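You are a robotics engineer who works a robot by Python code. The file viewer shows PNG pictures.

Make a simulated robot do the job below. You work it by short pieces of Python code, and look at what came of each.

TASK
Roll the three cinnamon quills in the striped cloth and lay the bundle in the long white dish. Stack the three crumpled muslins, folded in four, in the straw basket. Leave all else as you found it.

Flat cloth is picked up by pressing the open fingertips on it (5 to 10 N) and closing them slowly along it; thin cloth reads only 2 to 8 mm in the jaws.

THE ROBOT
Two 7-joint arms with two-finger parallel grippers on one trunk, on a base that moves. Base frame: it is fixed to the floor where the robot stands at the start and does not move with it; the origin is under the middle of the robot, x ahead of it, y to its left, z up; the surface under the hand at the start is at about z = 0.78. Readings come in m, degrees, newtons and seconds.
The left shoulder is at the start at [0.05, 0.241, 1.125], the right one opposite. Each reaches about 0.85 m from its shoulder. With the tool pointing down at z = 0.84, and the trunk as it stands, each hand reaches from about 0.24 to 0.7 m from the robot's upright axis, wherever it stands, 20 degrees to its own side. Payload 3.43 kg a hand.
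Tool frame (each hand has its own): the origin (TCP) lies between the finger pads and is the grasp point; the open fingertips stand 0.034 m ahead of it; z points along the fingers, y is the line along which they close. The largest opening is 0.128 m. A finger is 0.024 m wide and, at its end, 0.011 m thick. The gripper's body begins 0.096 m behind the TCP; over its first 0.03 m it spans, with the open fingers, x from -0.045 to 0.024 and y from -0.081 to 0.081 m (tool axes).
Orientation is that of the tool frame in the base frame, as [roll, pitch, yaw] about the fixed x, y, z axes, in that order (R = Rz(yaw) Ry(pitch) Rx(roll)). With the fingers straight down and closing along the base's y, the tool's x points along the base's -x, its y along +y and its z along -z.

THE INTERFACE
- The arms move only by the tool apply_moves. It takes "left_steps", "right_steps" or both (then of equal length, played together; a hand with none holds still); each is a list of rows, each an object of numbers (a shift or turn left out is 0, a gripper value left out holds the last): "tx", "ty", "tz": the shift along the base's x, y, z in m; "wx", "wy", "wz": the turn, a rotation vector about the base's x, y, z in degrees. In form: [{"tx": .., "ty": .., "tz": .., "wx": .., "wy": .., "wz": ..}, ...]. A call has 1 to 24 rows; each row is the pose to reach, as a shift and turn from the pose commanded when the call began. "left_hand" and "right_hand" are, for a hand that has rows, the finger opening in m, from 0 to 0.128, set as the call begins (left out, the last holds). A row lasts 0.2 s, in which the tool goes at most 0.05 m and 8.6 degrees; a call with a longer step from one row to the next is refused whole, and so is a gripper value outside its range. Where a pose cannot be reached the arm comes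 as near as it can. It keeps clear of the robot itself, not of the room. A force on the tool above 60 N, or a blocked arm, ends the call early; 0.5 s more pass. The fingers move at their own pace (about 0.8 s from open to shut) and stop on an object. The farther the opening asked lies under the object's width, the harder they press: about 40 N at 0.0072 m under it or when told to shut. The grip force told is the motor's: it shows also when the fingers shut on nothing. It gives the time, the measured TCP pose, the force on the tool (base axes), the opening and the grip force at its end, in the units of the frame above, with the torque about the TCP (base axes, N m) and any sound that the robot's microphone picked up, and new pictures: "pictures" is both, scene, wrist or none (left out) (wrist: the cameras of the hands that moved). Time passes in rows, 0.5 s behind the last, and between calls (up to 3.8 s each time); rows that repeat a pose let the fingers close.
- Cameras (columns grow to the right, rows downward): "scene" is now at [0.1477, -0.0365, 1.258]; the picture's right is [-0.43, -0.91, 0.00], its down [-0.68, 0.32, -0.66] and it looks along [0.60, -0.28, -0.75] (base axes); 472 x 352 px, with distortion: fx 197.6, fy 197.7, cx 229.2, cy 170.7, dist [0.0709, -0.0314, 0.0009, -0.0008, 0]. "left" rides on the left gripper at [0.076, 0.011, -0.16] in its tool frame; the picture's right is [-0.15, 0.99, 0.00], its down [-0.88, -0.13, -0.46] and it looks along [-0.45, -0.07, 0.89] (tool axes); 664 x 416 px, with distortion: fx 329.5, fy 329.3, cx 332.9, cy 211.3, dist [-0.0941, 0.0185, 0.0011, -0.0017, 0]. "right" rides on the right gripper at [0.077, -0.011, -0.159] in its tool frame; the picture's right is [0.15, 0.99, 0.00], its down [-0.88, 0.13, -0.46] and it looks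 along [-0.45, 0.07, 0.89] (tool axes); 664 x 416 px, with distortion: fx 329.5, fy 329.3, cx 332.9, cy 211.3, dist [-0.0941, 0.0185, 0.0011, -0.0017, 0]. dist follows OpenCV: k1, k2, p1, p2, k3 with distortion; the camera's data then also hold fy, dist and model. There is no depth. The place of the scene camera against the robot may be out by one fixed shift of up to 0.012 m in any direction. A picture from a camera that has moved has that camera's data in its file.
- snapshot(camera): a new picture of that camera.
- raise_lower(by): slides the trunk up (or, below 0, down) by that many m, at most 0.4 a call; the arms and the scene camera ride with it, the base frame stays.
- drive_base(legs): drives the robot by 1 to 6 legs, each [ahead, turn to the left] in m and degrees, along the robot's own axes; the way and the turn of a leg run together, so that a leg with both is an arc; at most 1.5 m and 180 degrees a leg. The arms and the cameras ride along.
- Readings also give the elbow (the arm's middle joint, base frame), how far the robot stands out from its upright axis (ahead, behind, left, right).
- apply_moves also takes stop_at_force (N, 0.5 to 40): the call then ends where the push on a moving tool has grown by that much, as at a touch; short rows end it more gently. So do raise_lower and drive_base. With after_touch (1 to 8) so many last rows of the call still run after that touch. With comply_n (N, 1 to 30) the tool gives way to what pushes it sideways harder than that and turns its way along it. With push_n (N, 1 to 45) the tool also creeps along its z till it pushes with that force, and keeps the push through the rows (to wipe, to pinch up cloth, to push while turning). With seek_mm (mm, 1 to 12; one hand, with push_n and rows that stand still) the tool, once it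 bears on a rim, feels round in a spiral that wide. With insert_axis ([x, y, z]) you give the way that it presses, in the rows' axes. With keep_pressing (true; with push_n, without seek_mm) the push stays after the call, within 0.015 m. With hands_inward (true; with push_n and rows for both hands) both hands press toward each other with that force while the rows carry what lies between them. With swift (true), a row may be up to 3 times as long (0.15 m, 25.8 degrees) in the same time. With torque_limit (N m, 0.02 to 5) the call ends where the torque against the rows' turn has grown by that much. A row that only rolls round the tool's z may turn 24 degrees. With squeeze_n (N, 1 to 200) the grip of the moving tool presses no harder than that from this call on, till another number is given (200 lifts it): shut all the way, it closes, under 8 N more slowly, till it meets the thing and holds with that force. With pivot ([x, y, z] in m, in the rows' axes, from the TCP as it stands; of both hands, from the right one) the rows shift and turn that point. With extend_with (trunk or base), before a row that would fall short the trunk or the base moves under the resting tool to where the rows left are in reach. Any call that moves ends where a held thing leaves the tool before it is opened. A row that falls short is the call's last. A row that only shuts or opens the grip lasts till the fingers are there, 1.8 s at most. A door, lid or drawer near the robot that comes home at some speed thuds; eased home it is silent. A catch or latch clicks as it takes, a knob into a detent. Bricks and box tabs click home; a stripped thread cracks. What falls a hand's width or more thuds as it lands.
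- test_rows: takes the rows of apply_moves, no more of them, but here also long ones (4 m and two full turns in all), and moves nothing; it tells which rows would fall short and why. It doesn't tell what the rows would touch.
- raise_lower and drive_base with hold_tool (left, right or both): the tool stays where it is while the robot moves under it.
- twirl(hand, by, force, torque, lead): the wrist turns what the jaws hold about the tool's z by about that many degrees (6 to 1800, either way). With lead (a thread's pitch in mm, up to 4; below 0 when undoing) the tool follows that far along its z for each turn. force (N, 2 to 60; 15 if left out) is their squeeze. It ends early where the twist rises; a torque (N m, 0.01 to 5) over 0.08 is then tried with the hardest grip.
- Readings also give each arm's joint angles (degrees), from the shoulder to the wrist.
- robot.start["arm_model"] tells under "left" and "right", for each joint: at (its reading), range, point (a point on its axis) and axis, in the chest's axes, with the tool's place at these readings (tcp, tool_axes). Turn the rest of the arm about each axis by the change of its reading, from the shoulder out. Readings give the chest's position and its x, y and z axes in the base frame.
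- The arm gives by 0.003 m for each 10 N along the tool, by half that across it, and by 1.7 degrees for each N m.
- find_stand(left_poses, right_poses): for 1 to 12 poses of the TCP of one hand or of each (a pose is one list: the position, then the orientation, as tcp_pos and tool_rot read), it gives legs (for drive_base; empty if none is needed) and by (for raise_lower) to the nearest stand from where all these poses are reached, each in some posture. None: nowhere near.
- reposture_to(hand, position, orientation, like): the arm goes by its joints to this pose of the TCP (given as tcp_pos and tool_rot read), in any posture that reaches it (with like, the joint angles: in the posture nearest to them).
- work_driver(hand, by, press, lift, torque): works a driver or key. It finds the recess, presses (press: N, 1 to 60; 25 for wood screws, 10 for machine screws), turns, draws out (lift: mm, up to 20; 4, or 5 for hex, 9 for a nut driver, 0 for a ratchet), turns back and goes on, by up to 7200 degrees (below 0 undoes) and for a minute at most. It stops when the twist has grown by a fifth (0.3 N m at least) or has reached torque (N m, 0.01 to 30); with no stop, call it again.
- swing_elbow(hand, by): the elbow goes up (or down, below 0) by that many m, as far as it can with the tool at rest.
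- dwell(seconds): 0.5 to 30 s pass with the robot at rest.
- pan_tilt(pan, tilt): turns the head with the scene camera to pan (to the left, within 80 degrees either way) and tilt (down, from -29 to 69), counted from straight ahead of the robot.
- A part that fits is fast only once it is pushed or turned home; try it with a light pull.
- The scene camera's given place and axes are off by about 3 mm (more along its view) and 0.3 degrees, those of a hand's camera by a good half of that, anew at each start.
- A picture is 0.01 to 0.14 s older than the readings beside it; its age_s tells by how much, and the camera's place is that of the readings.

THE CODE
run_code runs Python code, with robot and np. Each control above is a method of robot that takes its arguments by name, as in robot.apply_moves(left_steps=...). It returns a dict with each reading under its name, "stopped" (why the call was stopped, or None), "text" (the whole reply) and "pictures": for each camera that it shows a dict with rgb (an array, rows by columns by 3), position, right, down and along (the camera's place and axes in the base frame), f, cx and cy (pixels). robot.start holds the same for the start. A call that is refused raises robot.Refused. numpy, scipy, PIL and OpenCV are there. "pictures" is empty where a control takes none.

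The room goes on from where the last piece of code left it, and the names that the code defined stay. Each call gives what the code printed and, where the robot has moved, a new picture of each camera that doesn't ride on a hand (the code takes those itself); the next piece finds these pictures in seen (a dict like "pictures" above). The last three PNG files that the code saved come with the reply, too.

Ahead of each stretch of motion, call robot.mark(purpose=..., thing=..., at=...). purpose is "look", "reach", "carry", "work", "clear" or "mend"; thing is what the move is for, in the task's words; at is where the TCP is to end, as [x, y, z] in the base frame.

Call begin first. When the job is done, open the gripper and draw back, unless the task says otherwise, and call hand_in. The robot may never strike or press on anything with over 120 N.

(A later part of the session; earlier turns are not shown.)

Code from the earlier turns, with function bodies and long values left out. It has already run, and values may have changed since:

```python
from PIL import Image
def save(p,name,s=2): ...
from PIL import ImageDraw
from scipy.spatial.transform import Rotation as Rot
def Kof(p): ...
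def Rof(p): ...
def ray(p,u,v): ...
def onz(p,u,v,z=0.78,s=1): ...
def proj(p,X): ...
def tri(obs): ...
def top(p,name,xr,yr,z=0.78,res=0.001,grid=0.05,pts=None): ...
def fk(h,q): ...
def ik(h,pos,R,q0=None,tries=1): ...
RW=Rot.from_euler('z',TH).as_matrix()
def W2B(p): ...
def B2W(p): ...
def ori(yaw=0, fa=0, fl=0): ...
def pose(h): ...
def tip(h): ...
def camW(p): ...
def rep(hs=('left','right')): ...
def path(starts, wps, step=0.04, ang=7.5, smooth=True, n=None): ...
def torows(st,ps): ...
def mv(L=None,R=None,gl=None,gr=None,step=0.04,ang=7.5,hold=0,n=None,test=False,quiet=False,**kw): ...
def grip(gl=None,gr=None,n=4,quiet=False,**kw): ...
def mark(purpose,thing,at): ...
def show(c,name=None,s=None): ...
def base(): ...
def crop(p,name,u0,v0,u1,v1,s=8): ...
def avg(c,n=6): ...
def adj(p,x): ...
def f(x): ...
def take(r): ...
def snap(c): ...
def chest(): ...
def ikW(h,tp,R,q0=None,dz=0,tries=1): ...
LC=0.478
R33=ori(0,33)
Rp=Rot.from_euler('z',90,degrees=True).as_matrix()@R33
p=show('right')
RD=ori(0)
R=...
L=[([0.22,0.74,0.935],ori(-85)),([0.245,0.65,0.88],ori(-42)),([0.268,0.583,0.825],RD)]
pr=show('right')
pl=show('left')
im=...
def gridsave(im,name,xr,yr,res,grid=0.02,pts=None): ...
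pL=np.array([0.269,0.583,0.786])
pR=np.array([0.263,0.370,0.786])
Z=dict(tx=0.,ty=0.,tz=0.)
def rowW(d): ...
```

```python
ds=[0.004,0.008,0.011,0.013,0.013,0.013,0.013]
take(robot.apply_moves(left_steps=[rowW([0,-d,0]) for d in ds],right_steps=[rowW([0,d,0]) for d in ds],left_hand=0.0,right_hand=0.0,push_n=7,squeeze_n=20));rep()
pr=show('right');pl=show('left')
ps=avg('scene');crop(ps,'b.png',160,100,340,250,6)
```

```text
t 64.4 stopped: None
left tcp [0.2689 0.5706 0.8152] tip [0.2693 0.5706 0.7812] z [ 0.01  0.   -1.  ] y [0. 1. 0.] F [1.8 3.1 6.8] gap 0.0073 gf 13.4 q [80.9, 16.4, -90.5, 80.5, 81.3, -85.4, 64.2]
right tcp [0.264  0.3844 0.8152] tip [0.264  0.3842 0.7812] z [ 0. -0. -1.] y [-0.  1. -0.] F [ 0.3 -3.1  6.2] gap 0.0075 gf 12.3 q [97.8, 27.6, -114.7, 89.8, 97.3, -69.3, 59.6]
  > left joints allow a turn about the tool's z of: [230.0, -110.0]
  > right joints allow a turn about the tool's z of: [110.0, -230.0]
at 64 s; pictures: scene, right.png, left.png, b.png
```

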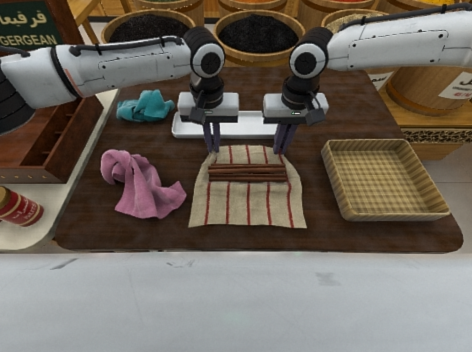

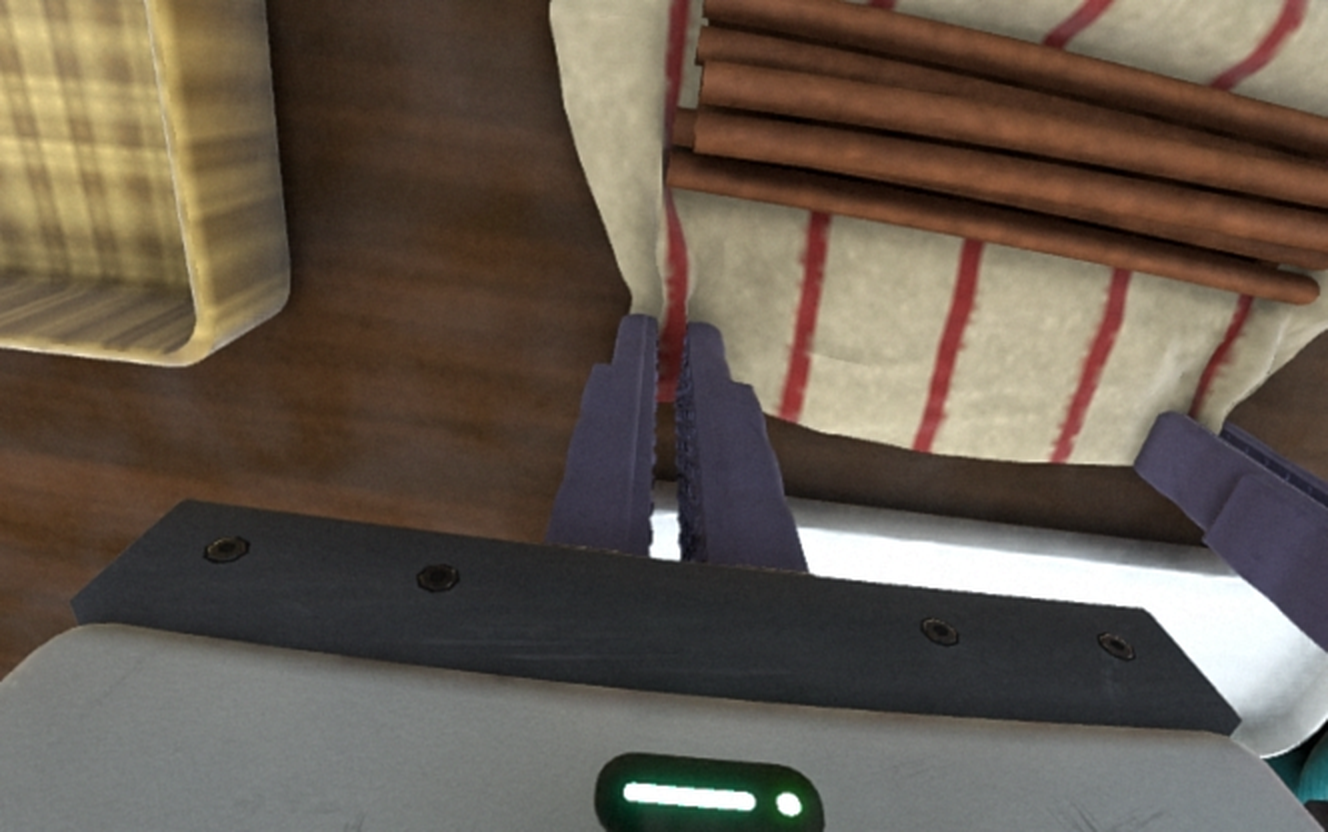

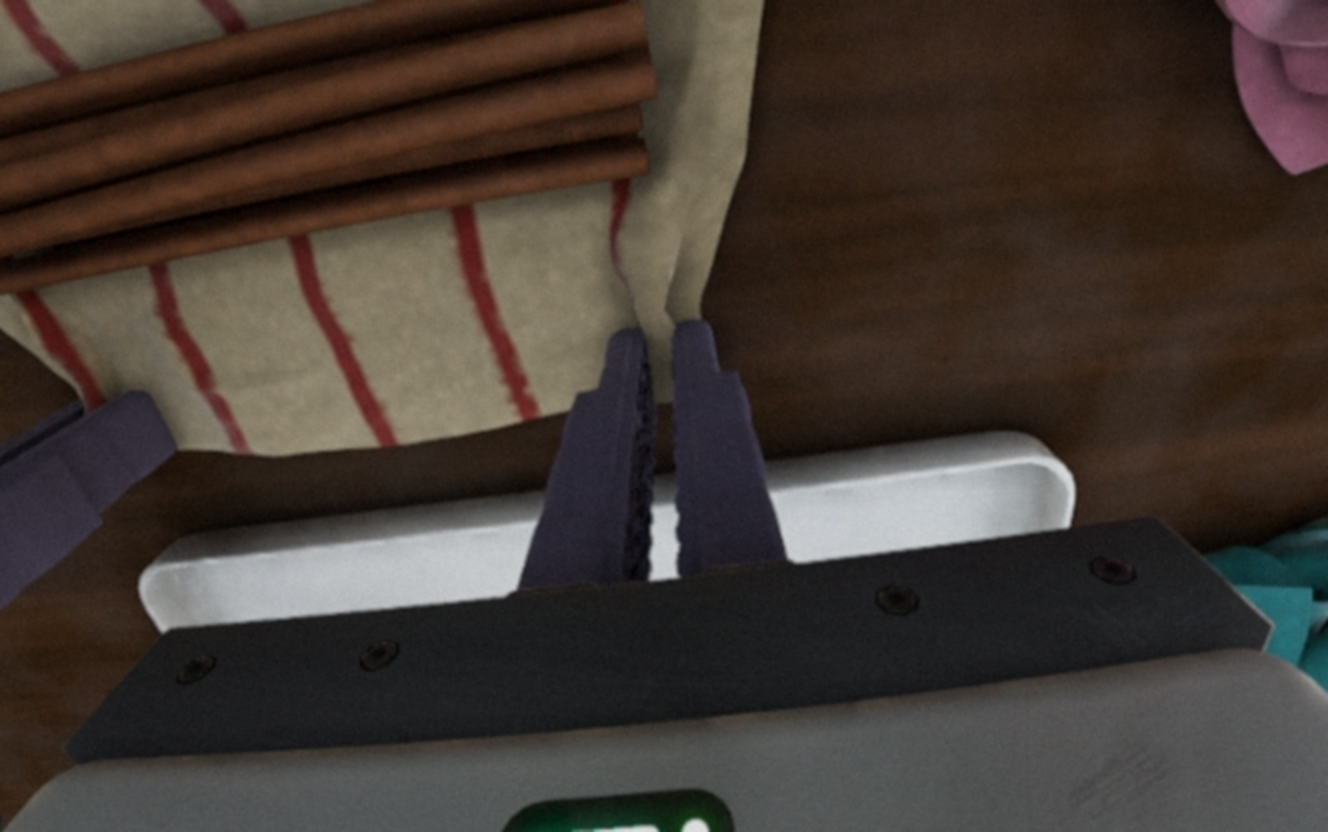

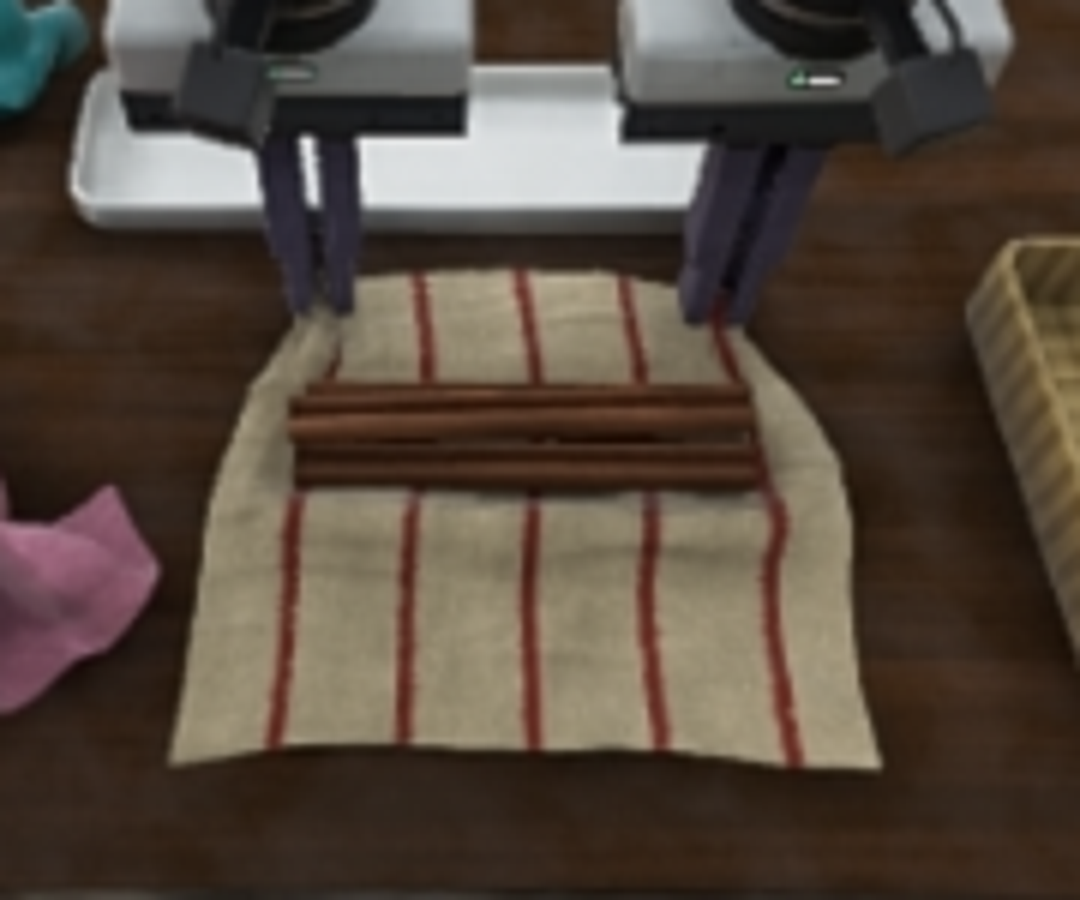

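```python
im=np.hstack([top(pl,None,(0.13,0.33),(0.48,0.66),z=0.797,res=0.0004),top(pr,None,(0.13,0.33),(0.30,0.48),z=0.797,res=0.0004)])
gridsave(im,'a.png',(0.13,0.33),(0.30,0.66),0.0004)
def Pw(a,l,z,th):
    R=ori(0,th);return (np.array([a,l,z])-0.010*R[:,0],R)
arc=[(0.252,0.797,8),(0.240,0.816,18),(0.222,0.828,28),(0.203,0.830,38),(0.185,0.824,45)]
L=[Pw(a+0.002,0.571,z,t) for a,z,t in arc];R=[Pw(a-0.001,0.384,z,t) for a,z,t in arc]
mv(L=L,R=R,step=0.015,ang=6,test=True)
for th in(30,45,60):
  for a in(0.185,0.15):
    print(th,a,ikW('left',*Pw(a,0.571,0.82,th)),ikW('right',*Pw(a,0.384,0.82,th)))
```

```text
9 rows every row is in reach
30 0.185 (array([ 79.,  24., -94., 126.,  47., -96., 101.]), np.float64(0.0), array([0.11, 0.87, 1.07])) (array([  96.,   40., -112.,  136.,   50.,  -79.,  104.]), np.float64(0.0), array([0.07, 0.1 , 1.14]))
30 0.15 (array([ 81.,  22., -97., 132.,  48., -98., 109.]), np.float64(0.0), array([0.11, 0.86, 1.08])) (array([  98.,   38., -115.,  141.,   50.,  -82.,  111.]), np.float64(3.3), array([0.08, 0.11, 1.15]))
45 0.185 (array([  79.,   19., -106.,  132.,   28., -102.,  113.]), np.float64(0.0), array([0.11, 0.85, 1.06])) (array([  48.,   40.,  -79.,  141.,   11., -103.,   84.]), np.float64(6.5), array([0.01, 0.09, 0.96]))
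45 0.15 (array([  81.,   15., -110.,  137.,   30., -107.,  122.]), np.float64(0.0), array([0.12, 0.82, 1.07])) (array([  71.,   32., -104.,  141.,   21., -107.,  108.]), np.float64(27.3), array([0.08, 0.13, 1.03]))
60 0.185 (array([  80.,   11., -122.,  132.,   12., -112.,  126.]), np.float64(0.0), array([0.12, 0.8 , 1.06])) (array([  75.,   32., -124.,  141.,   -5., -107.,  117.]), np.float64(5.4), array([0.08, 0.13, 1.04]))
60 0.15 (array([  93.,   -6., -133.,  135.,   29., -112.,  151.]), np.float64(0.0), array([0.13, 0.72, 1.13])) (array([  94.,    3., -144.,  141.,   21., -112.,  156.]), np.float64(20.4), array([0.13, 0.28, 1.13]))
at 64 s; pictures: scene, a.png
```

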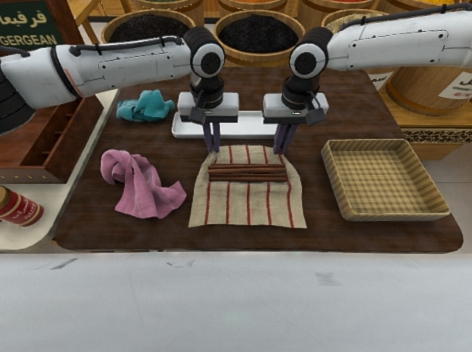

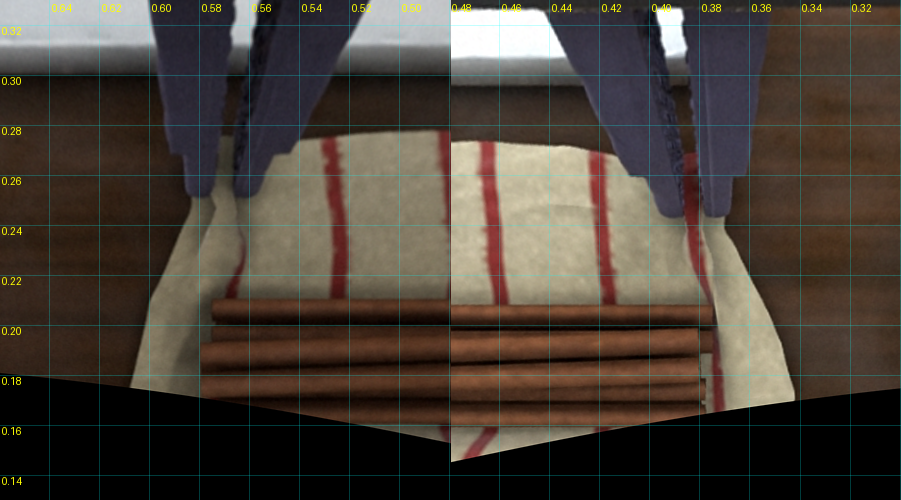

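```python
mark('work','striped cloth',[0.19,0.478,0.825])
arc=[(0.253,0.798,6),(0.241,0.817,14),(0.223,0.829,22),(0.203,0.831,28),(0.183,0.826,32)]
L=[Pw(a+0.002,0.571,z,t) for a,z,t in arc];R=[Pw(a-0.001,0.384,z,t) for a,z,t in arc]
mv(L=L,R=R,step=0.013,ang=5)
pr=show('right');pl=show('left')
ps=avg('scene');crop(ps,'b.png',160,100,340,250,6)
```

```text
t 66.9 stopped: None
left tcp [0.1755 0.5705 0.8559] tip [0.1932 0.5702 0.8268] z [ 0.52 -0.01 -0.85] y [ 0.    1.   -0.01] F [ 2.2  1.1 -1.6] gap 0.0063 gf 30.0 q [84.4, 22.9, -99.2, 127.3, 48.7, -92.4, 105.9]
right tcp [0.172  0.3836 0.857 ] tip [0.1899 0.3836 0.8281] z [ 0.53  0.   -0.85] y [-0.  1.  0.] F [ 0.3 -0.9 -2.5] gap 0.0065 gf 29.5 q [106.1, 35.7, -122.2, 137.8, 49.5, -74.2, 111.9]
  > left joints allow a turn about the tool's z of: [290.0, -100.0]
  > right joints allow a turn about the tool's z of: [120.0, -310.0]
at 67 s; pictures: scene, right.png, left.png, b.png
```

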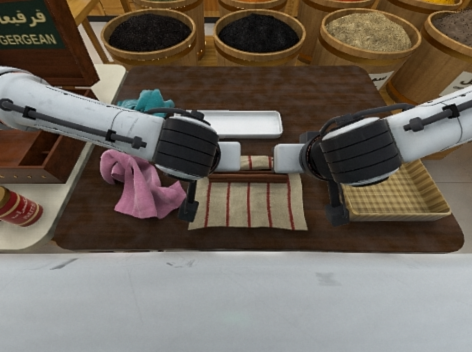

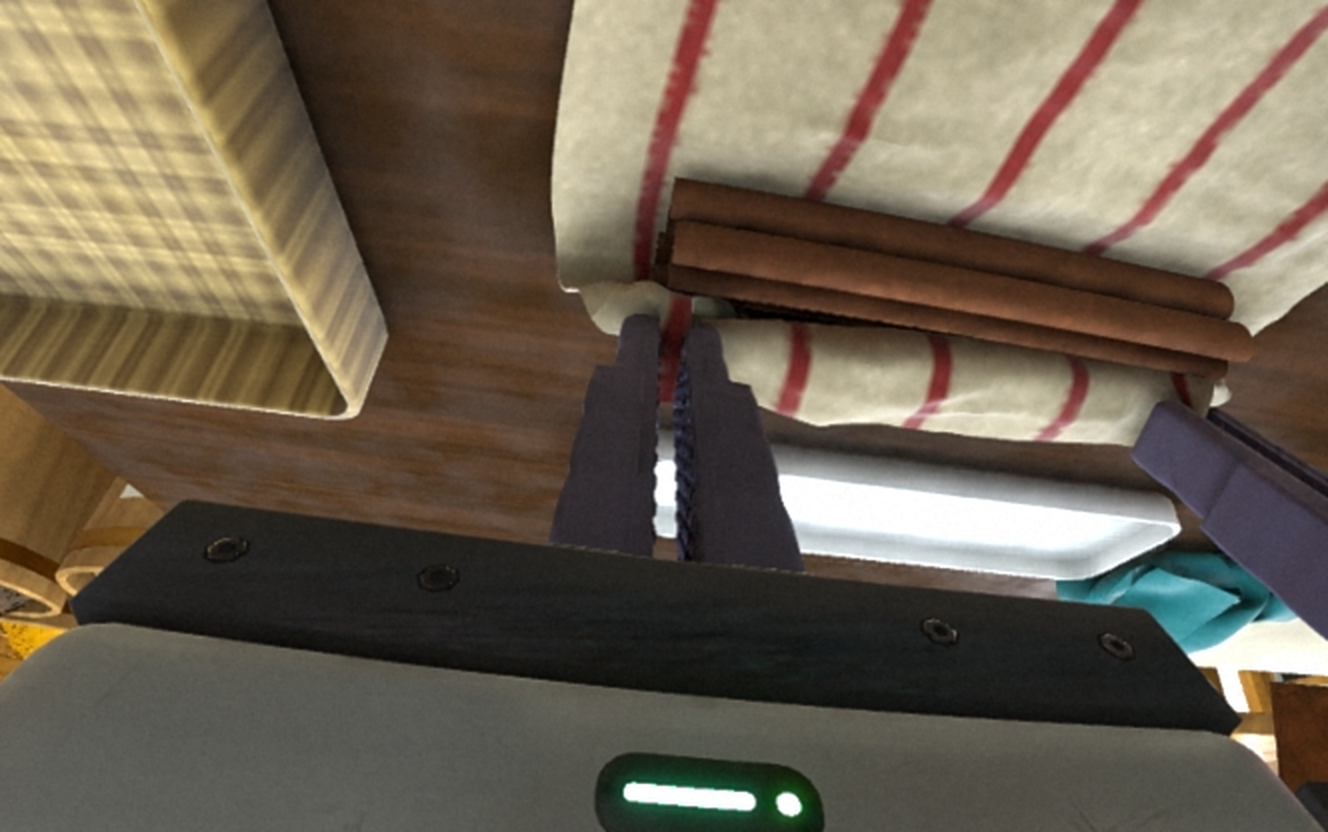

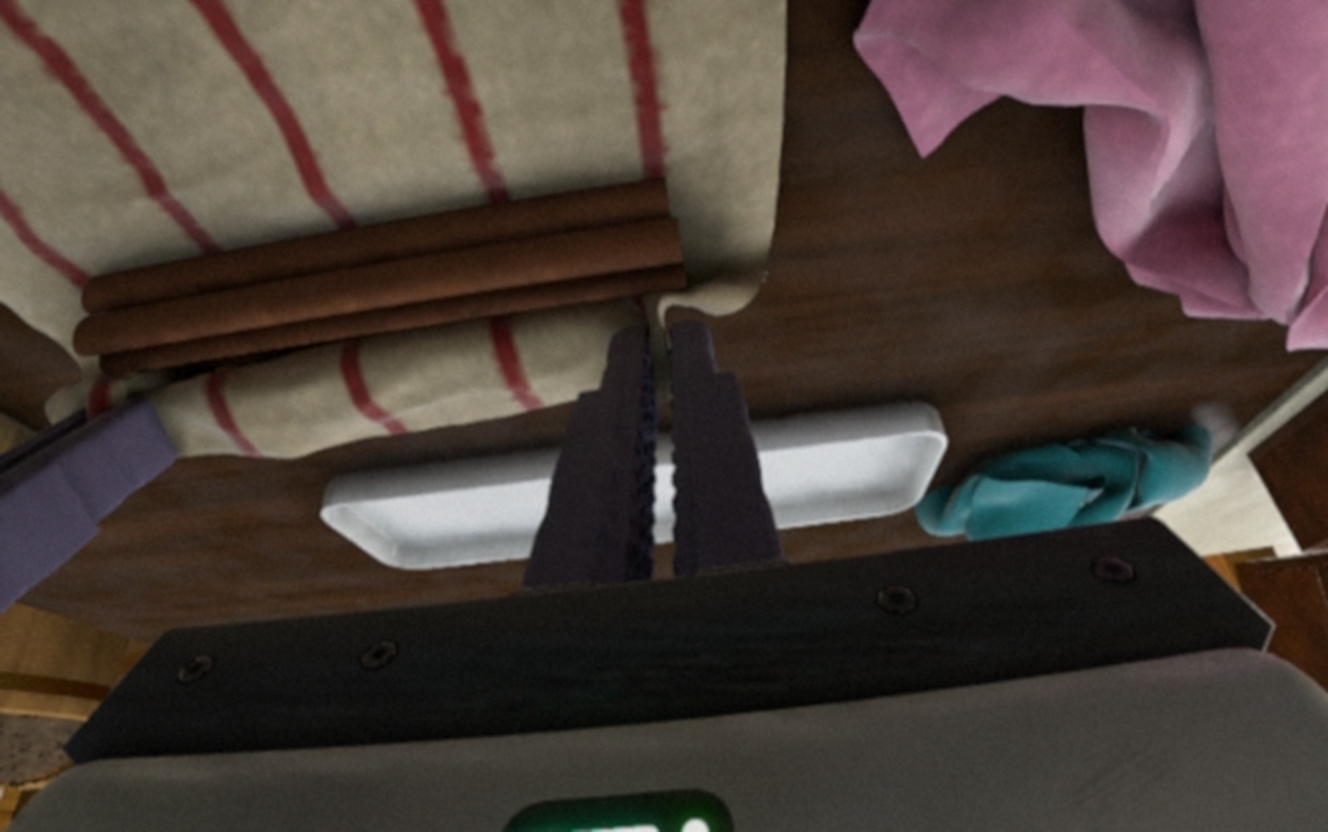

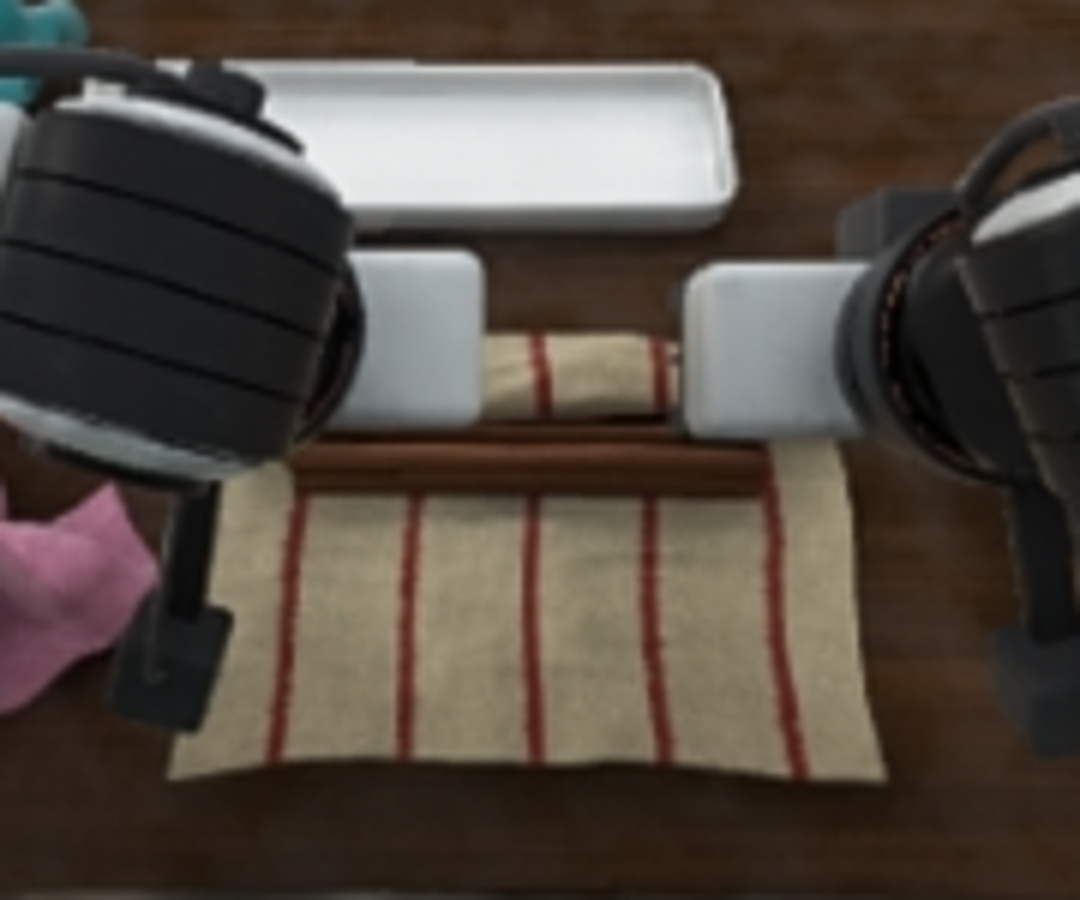

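```python
arc=[(0.181,0.840,28),(0.174,0.852,25)]
L=[Pw(a+0.002,0.571,z,t) for a,z,t in arc];R=[Pw(a-0.001,0.384,z,t) for a,z,t in arc]
mv(L=L,R=R,step=0.008,ang=5)
pr=show('right');pl=show('left')
ps=avg('scene');crop(ps,'b.png',160,100,340,250,6)
```

```text
t 68.5 stopped: None
left tcp [0.1705 0.5713 0.8869] tip [0.1851 0.5714 0.8562] z [ 0.43  0.   -0.9 ] y [-0.  1. -0.] F [ 1.5  0.4 -0.9] gap 0.0063 gf 30.2 q [87.3, 23.7, -92.5, 125.8, 61.0, -93.8, 101.5]
right tcp [0.1678 0.3844 0.8861] tip [0.1822 0.3842 0.8553] z [ 0.43 -0.01 -0.9 ] y [ 0.  1. -0.] F [ 0.4 -0.9 -2.6] gap 0.0065 gf 29.3 q [111.3, 37.5, -117.1, 135.5, 66.0, -72.6, 102.8]
  > left joints allow a turn about the tool's z of: [290.0, -80.0]
  > right joints allow a turn about the tool's z of: [80.0, -290.0]
at 69 s; pictures: scene, right.png, left.png, b.png
```

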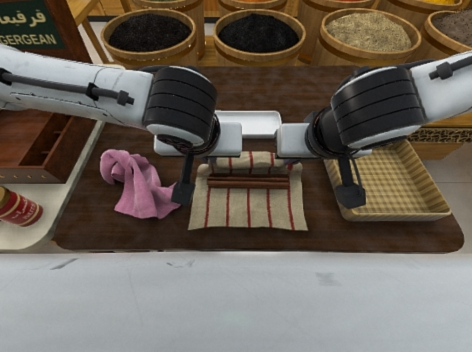

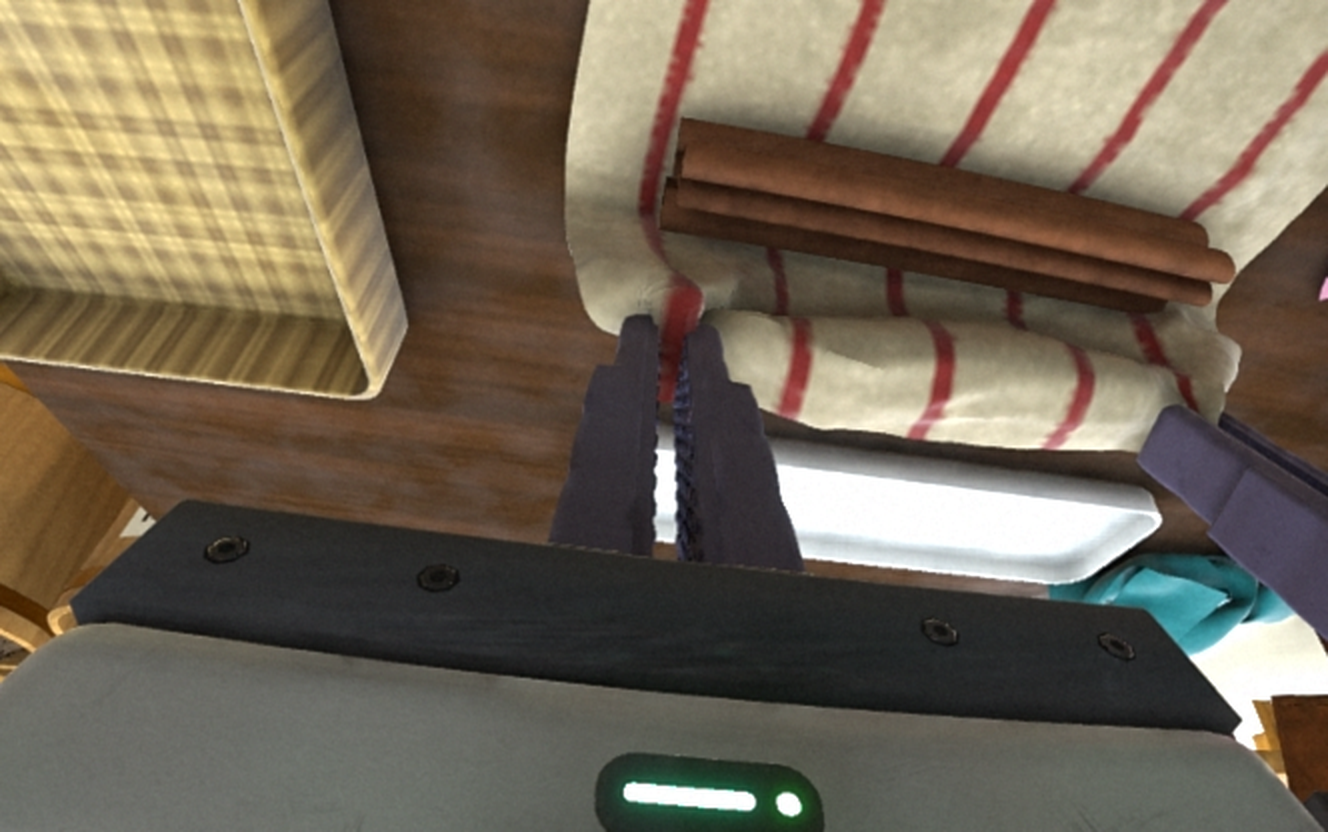

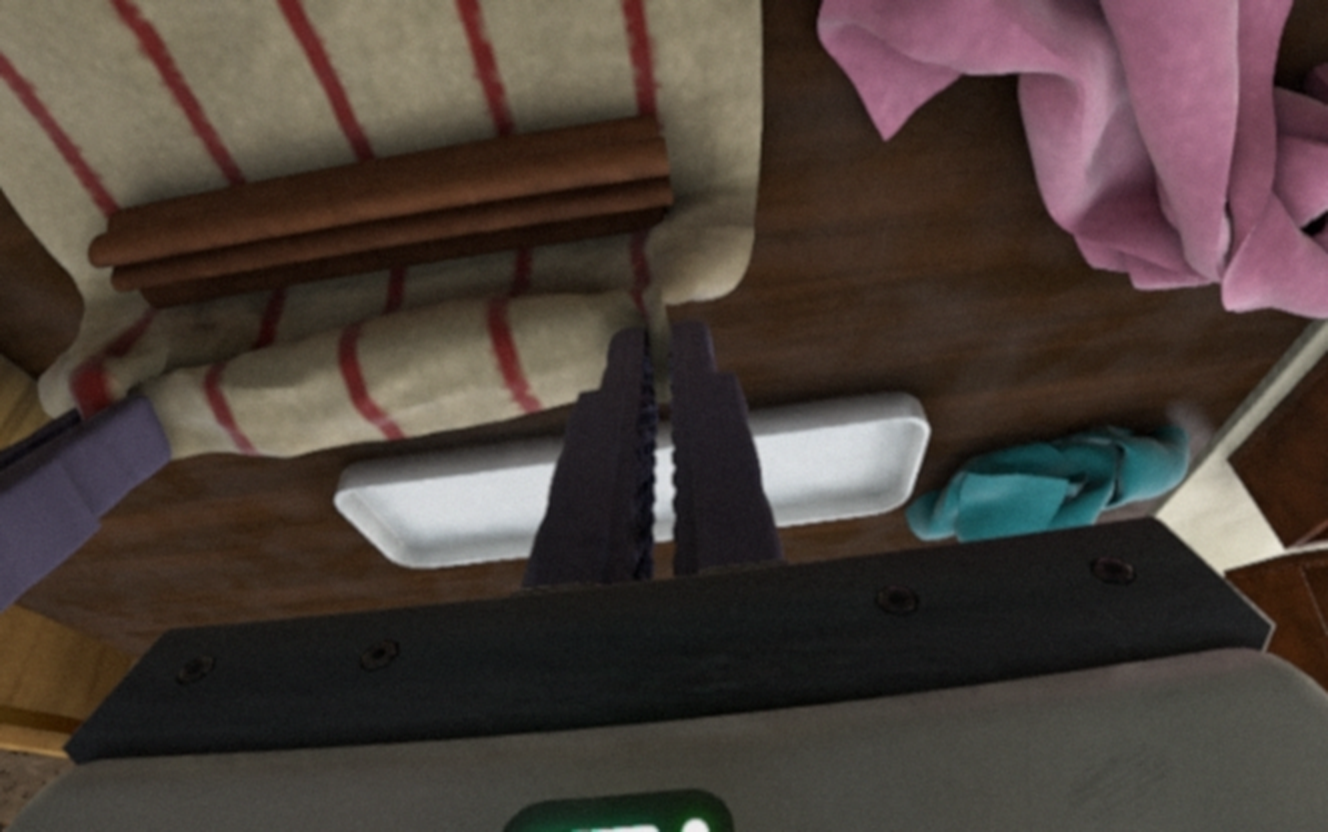

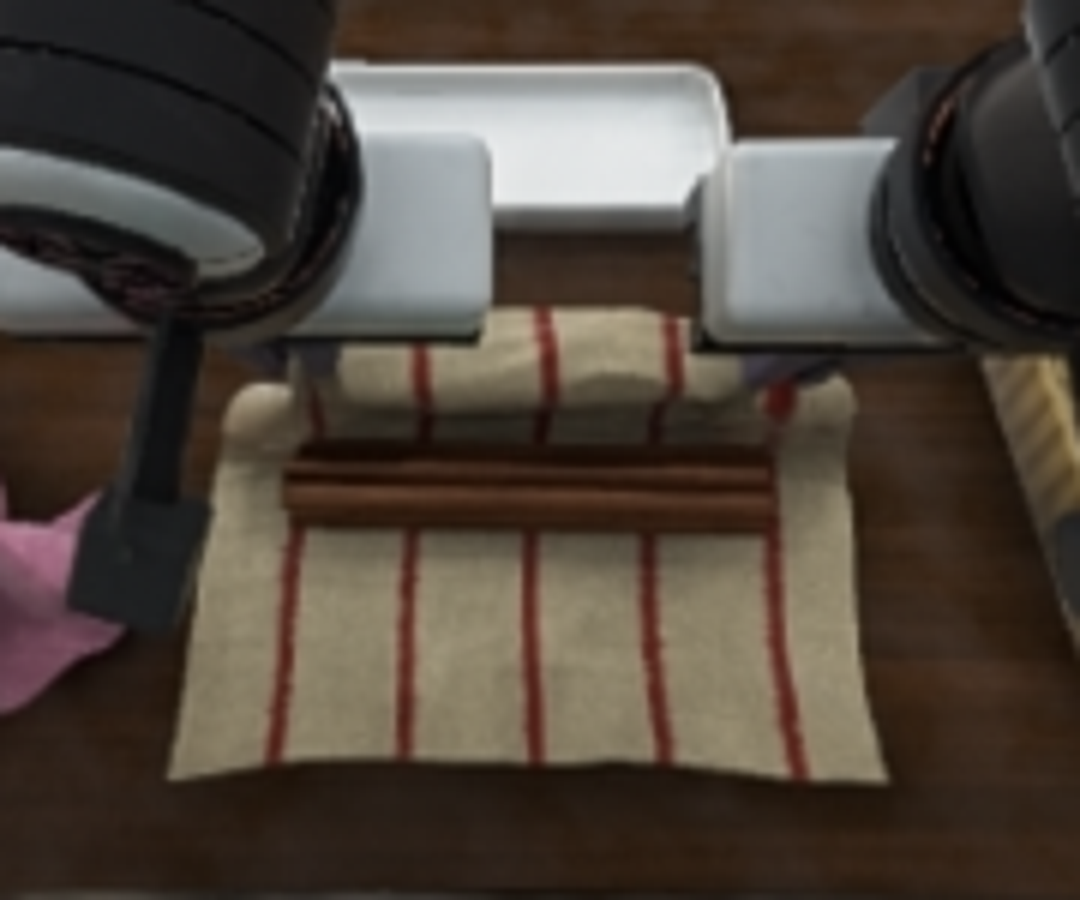

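```python
print(tri([(pr,683,165,2),(pl,94,253,2)]))
print(tri([(pr,679,192,2),(pl,113,280,2)]))
print(tri([(pr,1232,266,2),(pl,666,163,2)]))
print(tri([(pr,1211,294,2),(pl,670,193,2)]))
print('bottom near edge',onz(pr,683,119,0.784,2),onz(pl,657,117,0.784,2),onz(ps,160+535/6,100+531/6,0.784,1))
print('far quill top',onz(pr,662,228,0.80,2),onz(pl,672,205,0.80,2))
print('near edge',onz(ps,160+168/6,100+779/6,0.782,1),onz(ps,160+887/6,100+783/6,0.782,1))
```

```text
(array([0.13881203, 0.38065663, 0.80961812]), [np.float64(0.00029661988547836676), np.float64(0.00029661988547847334)])
(array([0.14843606, 0.38074909, 0.81146592]), [np.float64(0.0012178245860388621), np.float64(0.001217824586038892)])
(array([0.14267251, 0.57976732, 0.80696824]), [np.float64(0.00298586449337898), np.float64(0.0029858644933790117)])
(array([0.15362241, 0.57966691, 0.80862149]), [np.float64(0.0021526447051667713), np.float64(0.0021526447051668117)])
bottom near edge [0.1365243  0.37916756 0.784     ] [0.14208183 0.57871927 0.784     ] [0.13993635 0.47335111 0.784     ]
far quill top [0.16971132 0.37735423 0.8       ] [0.16665597 0.57959243 0.8       ]
near edge [0.0361911  0.61873312 0.782     ] [0.03580026 0.3457822  0.782     ]
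at 69 s; pictures: none, as the robot has not moved
```

```python
arc=[(0.158,0.847,25),(0.142,0.837,24),(0.130,0.824,23),(0.124,0.813,22)]
L=[Pw(a+0.003,0.572,z,t) for a,z,t in arc];R=[Pw(a-0.001,0.383,z,t) for a,z,t in arc]
mv(L=L,R=R,step=0.011,ang=5,test=True)
mv(L=L,R=R,step=0.011,ang=5)
pr=show('right');pl=show('left')
ps=avg('scene');crop(ps,'b.png',160,100,340,250,6)
```

```text
8 rows every row is in reach
t 71.1 stopped: None
left tcp [0.1238 0.5716 0.8488] tip [0.1365 0.5716 0.8173] z [ 0.37  0.   -0.93] y [-0.  1. -0.] F [ 0.5  0.6 -1.5] gap 0.0063 gf 30.5 q [83.4, 22.2, -96.8, 130.5, 58.4, -94.1, 108.5]
right tcp [0.1194 0.3829 0.8485] tip [0.1323 0.3832 0.817 ] z [ 0.38  0.01 -0.93] y [-0.    1.    0.01] F [-0.6  0.4 -0.4] gap 0.0065 gf 29.5 q [106.8, 36.3, -121.1, 141.7, 59.2, -73.0, 111.7]
  > left joints allow a turn about the tool's z of: [310.0, -80.0]
  > right joints allow a turn about the tool's z of: [90.0, -300.0]
at 71 s; pictures: scene, right.png, left.png, b.png
```

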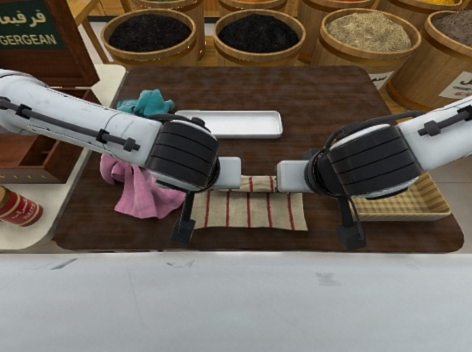

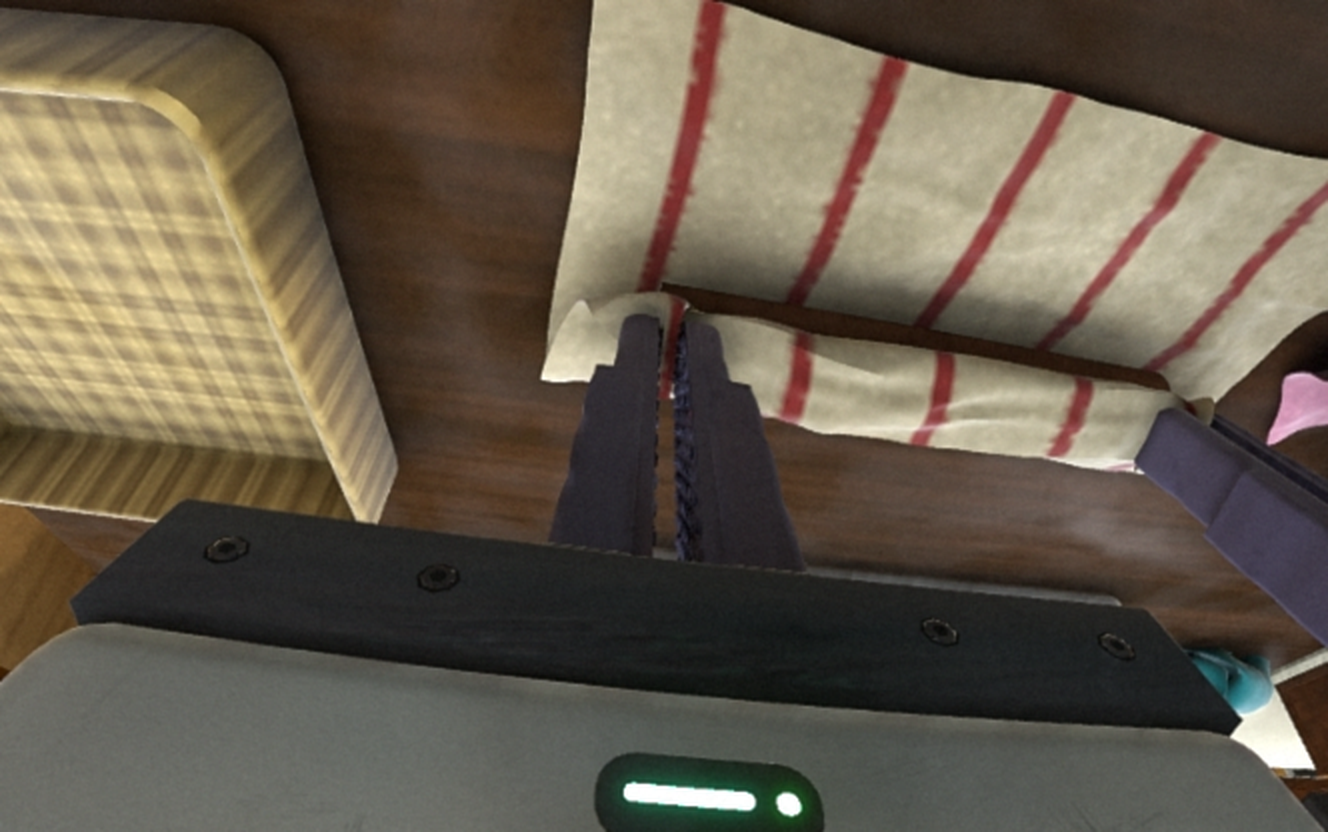

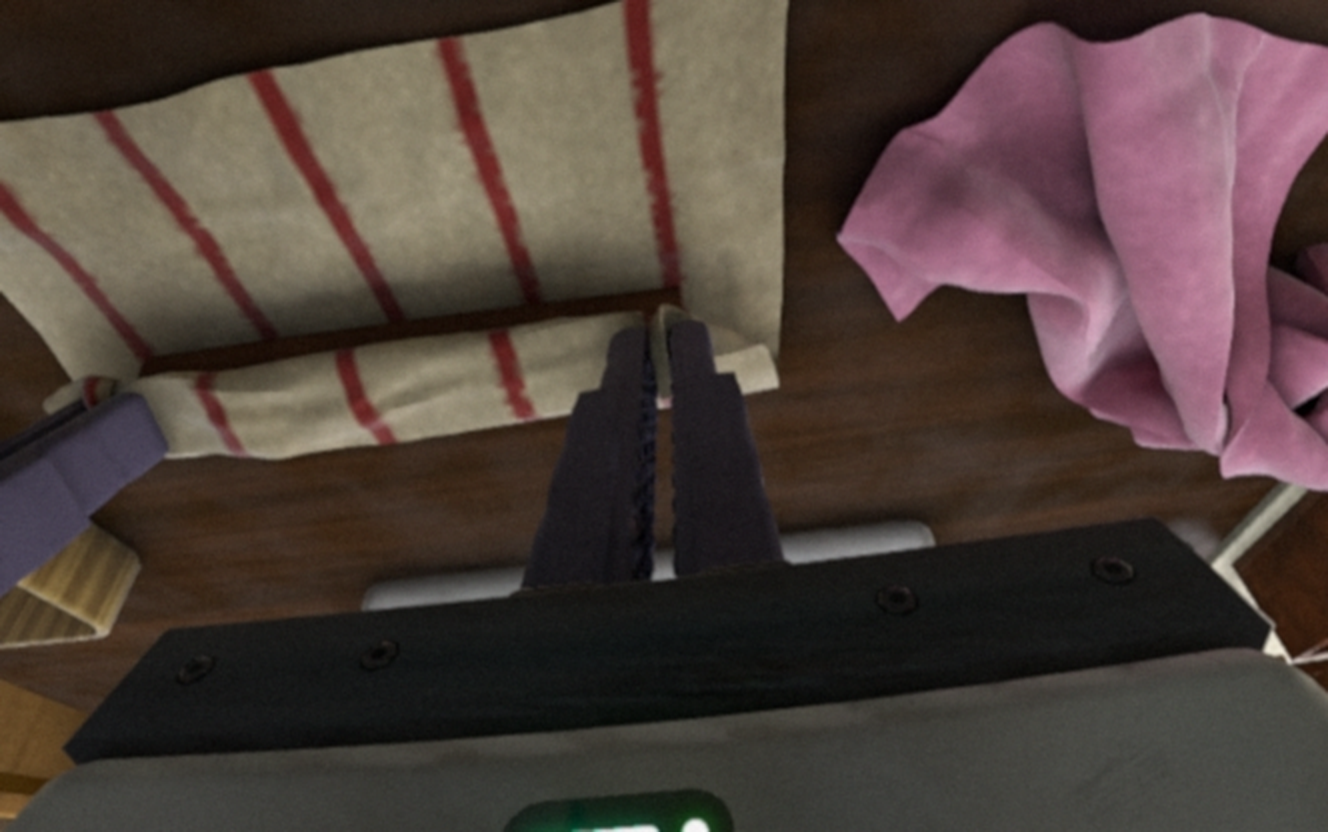

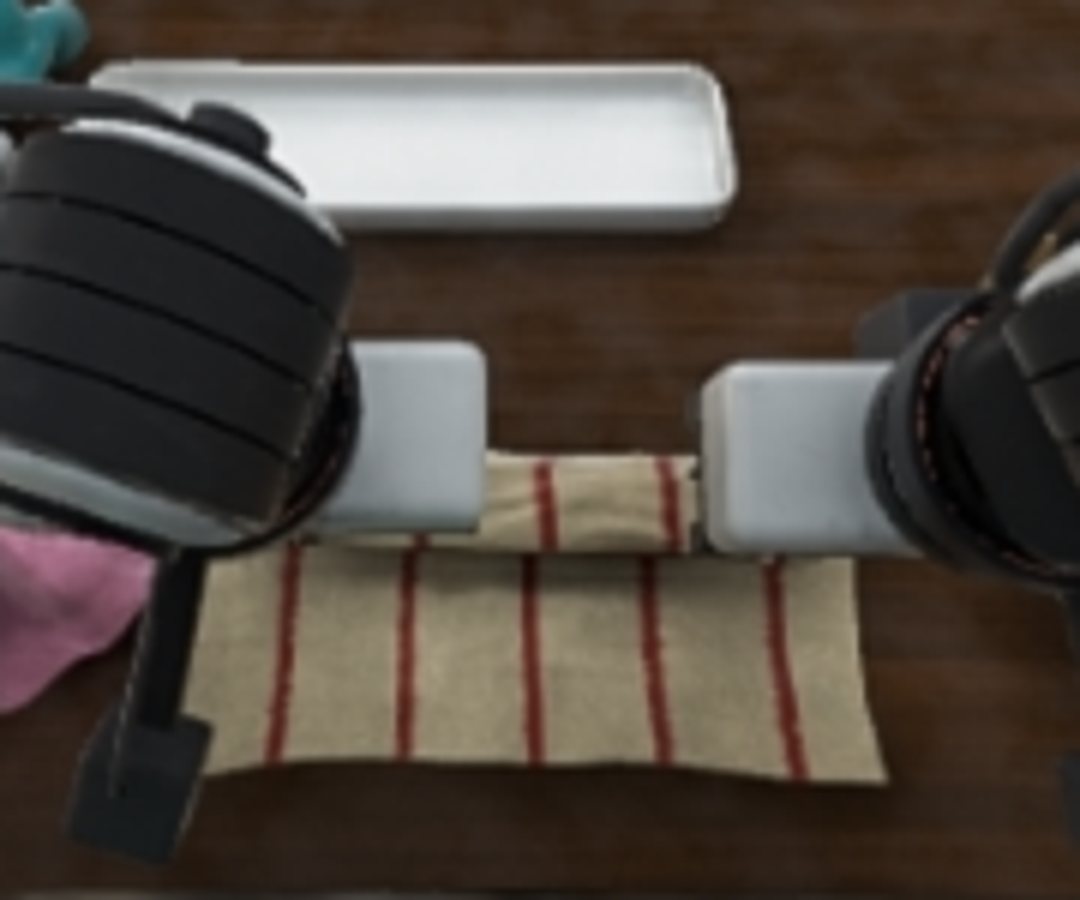

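```python
grip(gl=0.03,gr=0.03,n=1,quiet=True)
mark('clear','striped cloth',[0.06,0.478,0.84])
L=[([0.118,0.577,0.815],ori(0,18)),([0.095,0.582,0.815],ori(0,12)),([0.075,0.590,0.84],ori(0,0))]
R=[([0.114,0.378,0.815],ori(0,18)),([0.092,0.376,0.815],ori(0,12)),([0.075,0.375,0.84],ori(0,0))]
mv(L=L,R=R,step=0.018,ang=6)
pr=show('right');pl=show('left')
ps=avg('scene');crop(ps,'b.png',160,100,340,250,6)
```

```text
t 77.9 stopped: None
left tcp [0.0744 0.5904 0.8741] tip [0.0744 0.5903 0.8401] z [-0. -0. -1.] y [-0.  1. -0.] F [ 1.3  1.  -1.8] gap 0.0303 gf 0.0 q [82.7, 28.0, -86.2, 127.5, 85.1, -93.9, 98.8]
right tcp [0.0752 0.375  0.8744] tip [0.0752 0.3751 0.8404] z [ 0.  0. -1.] y [0.01 1.   0.  ] F [ 0.6 -0.4 -1.3] gap 0.0295 gf 0.0 q [111.2, 41.1, -115.1, 135.0, 93.9, -71.2, 90.4]
  > left joints allow a turn about the tool's z of: [270.0, -70.0]
  > right joints allow a turn about the tool's z of: [80.0, -260.0]
at 78 s; pictures: scene, right.png, left.png, b.png
```

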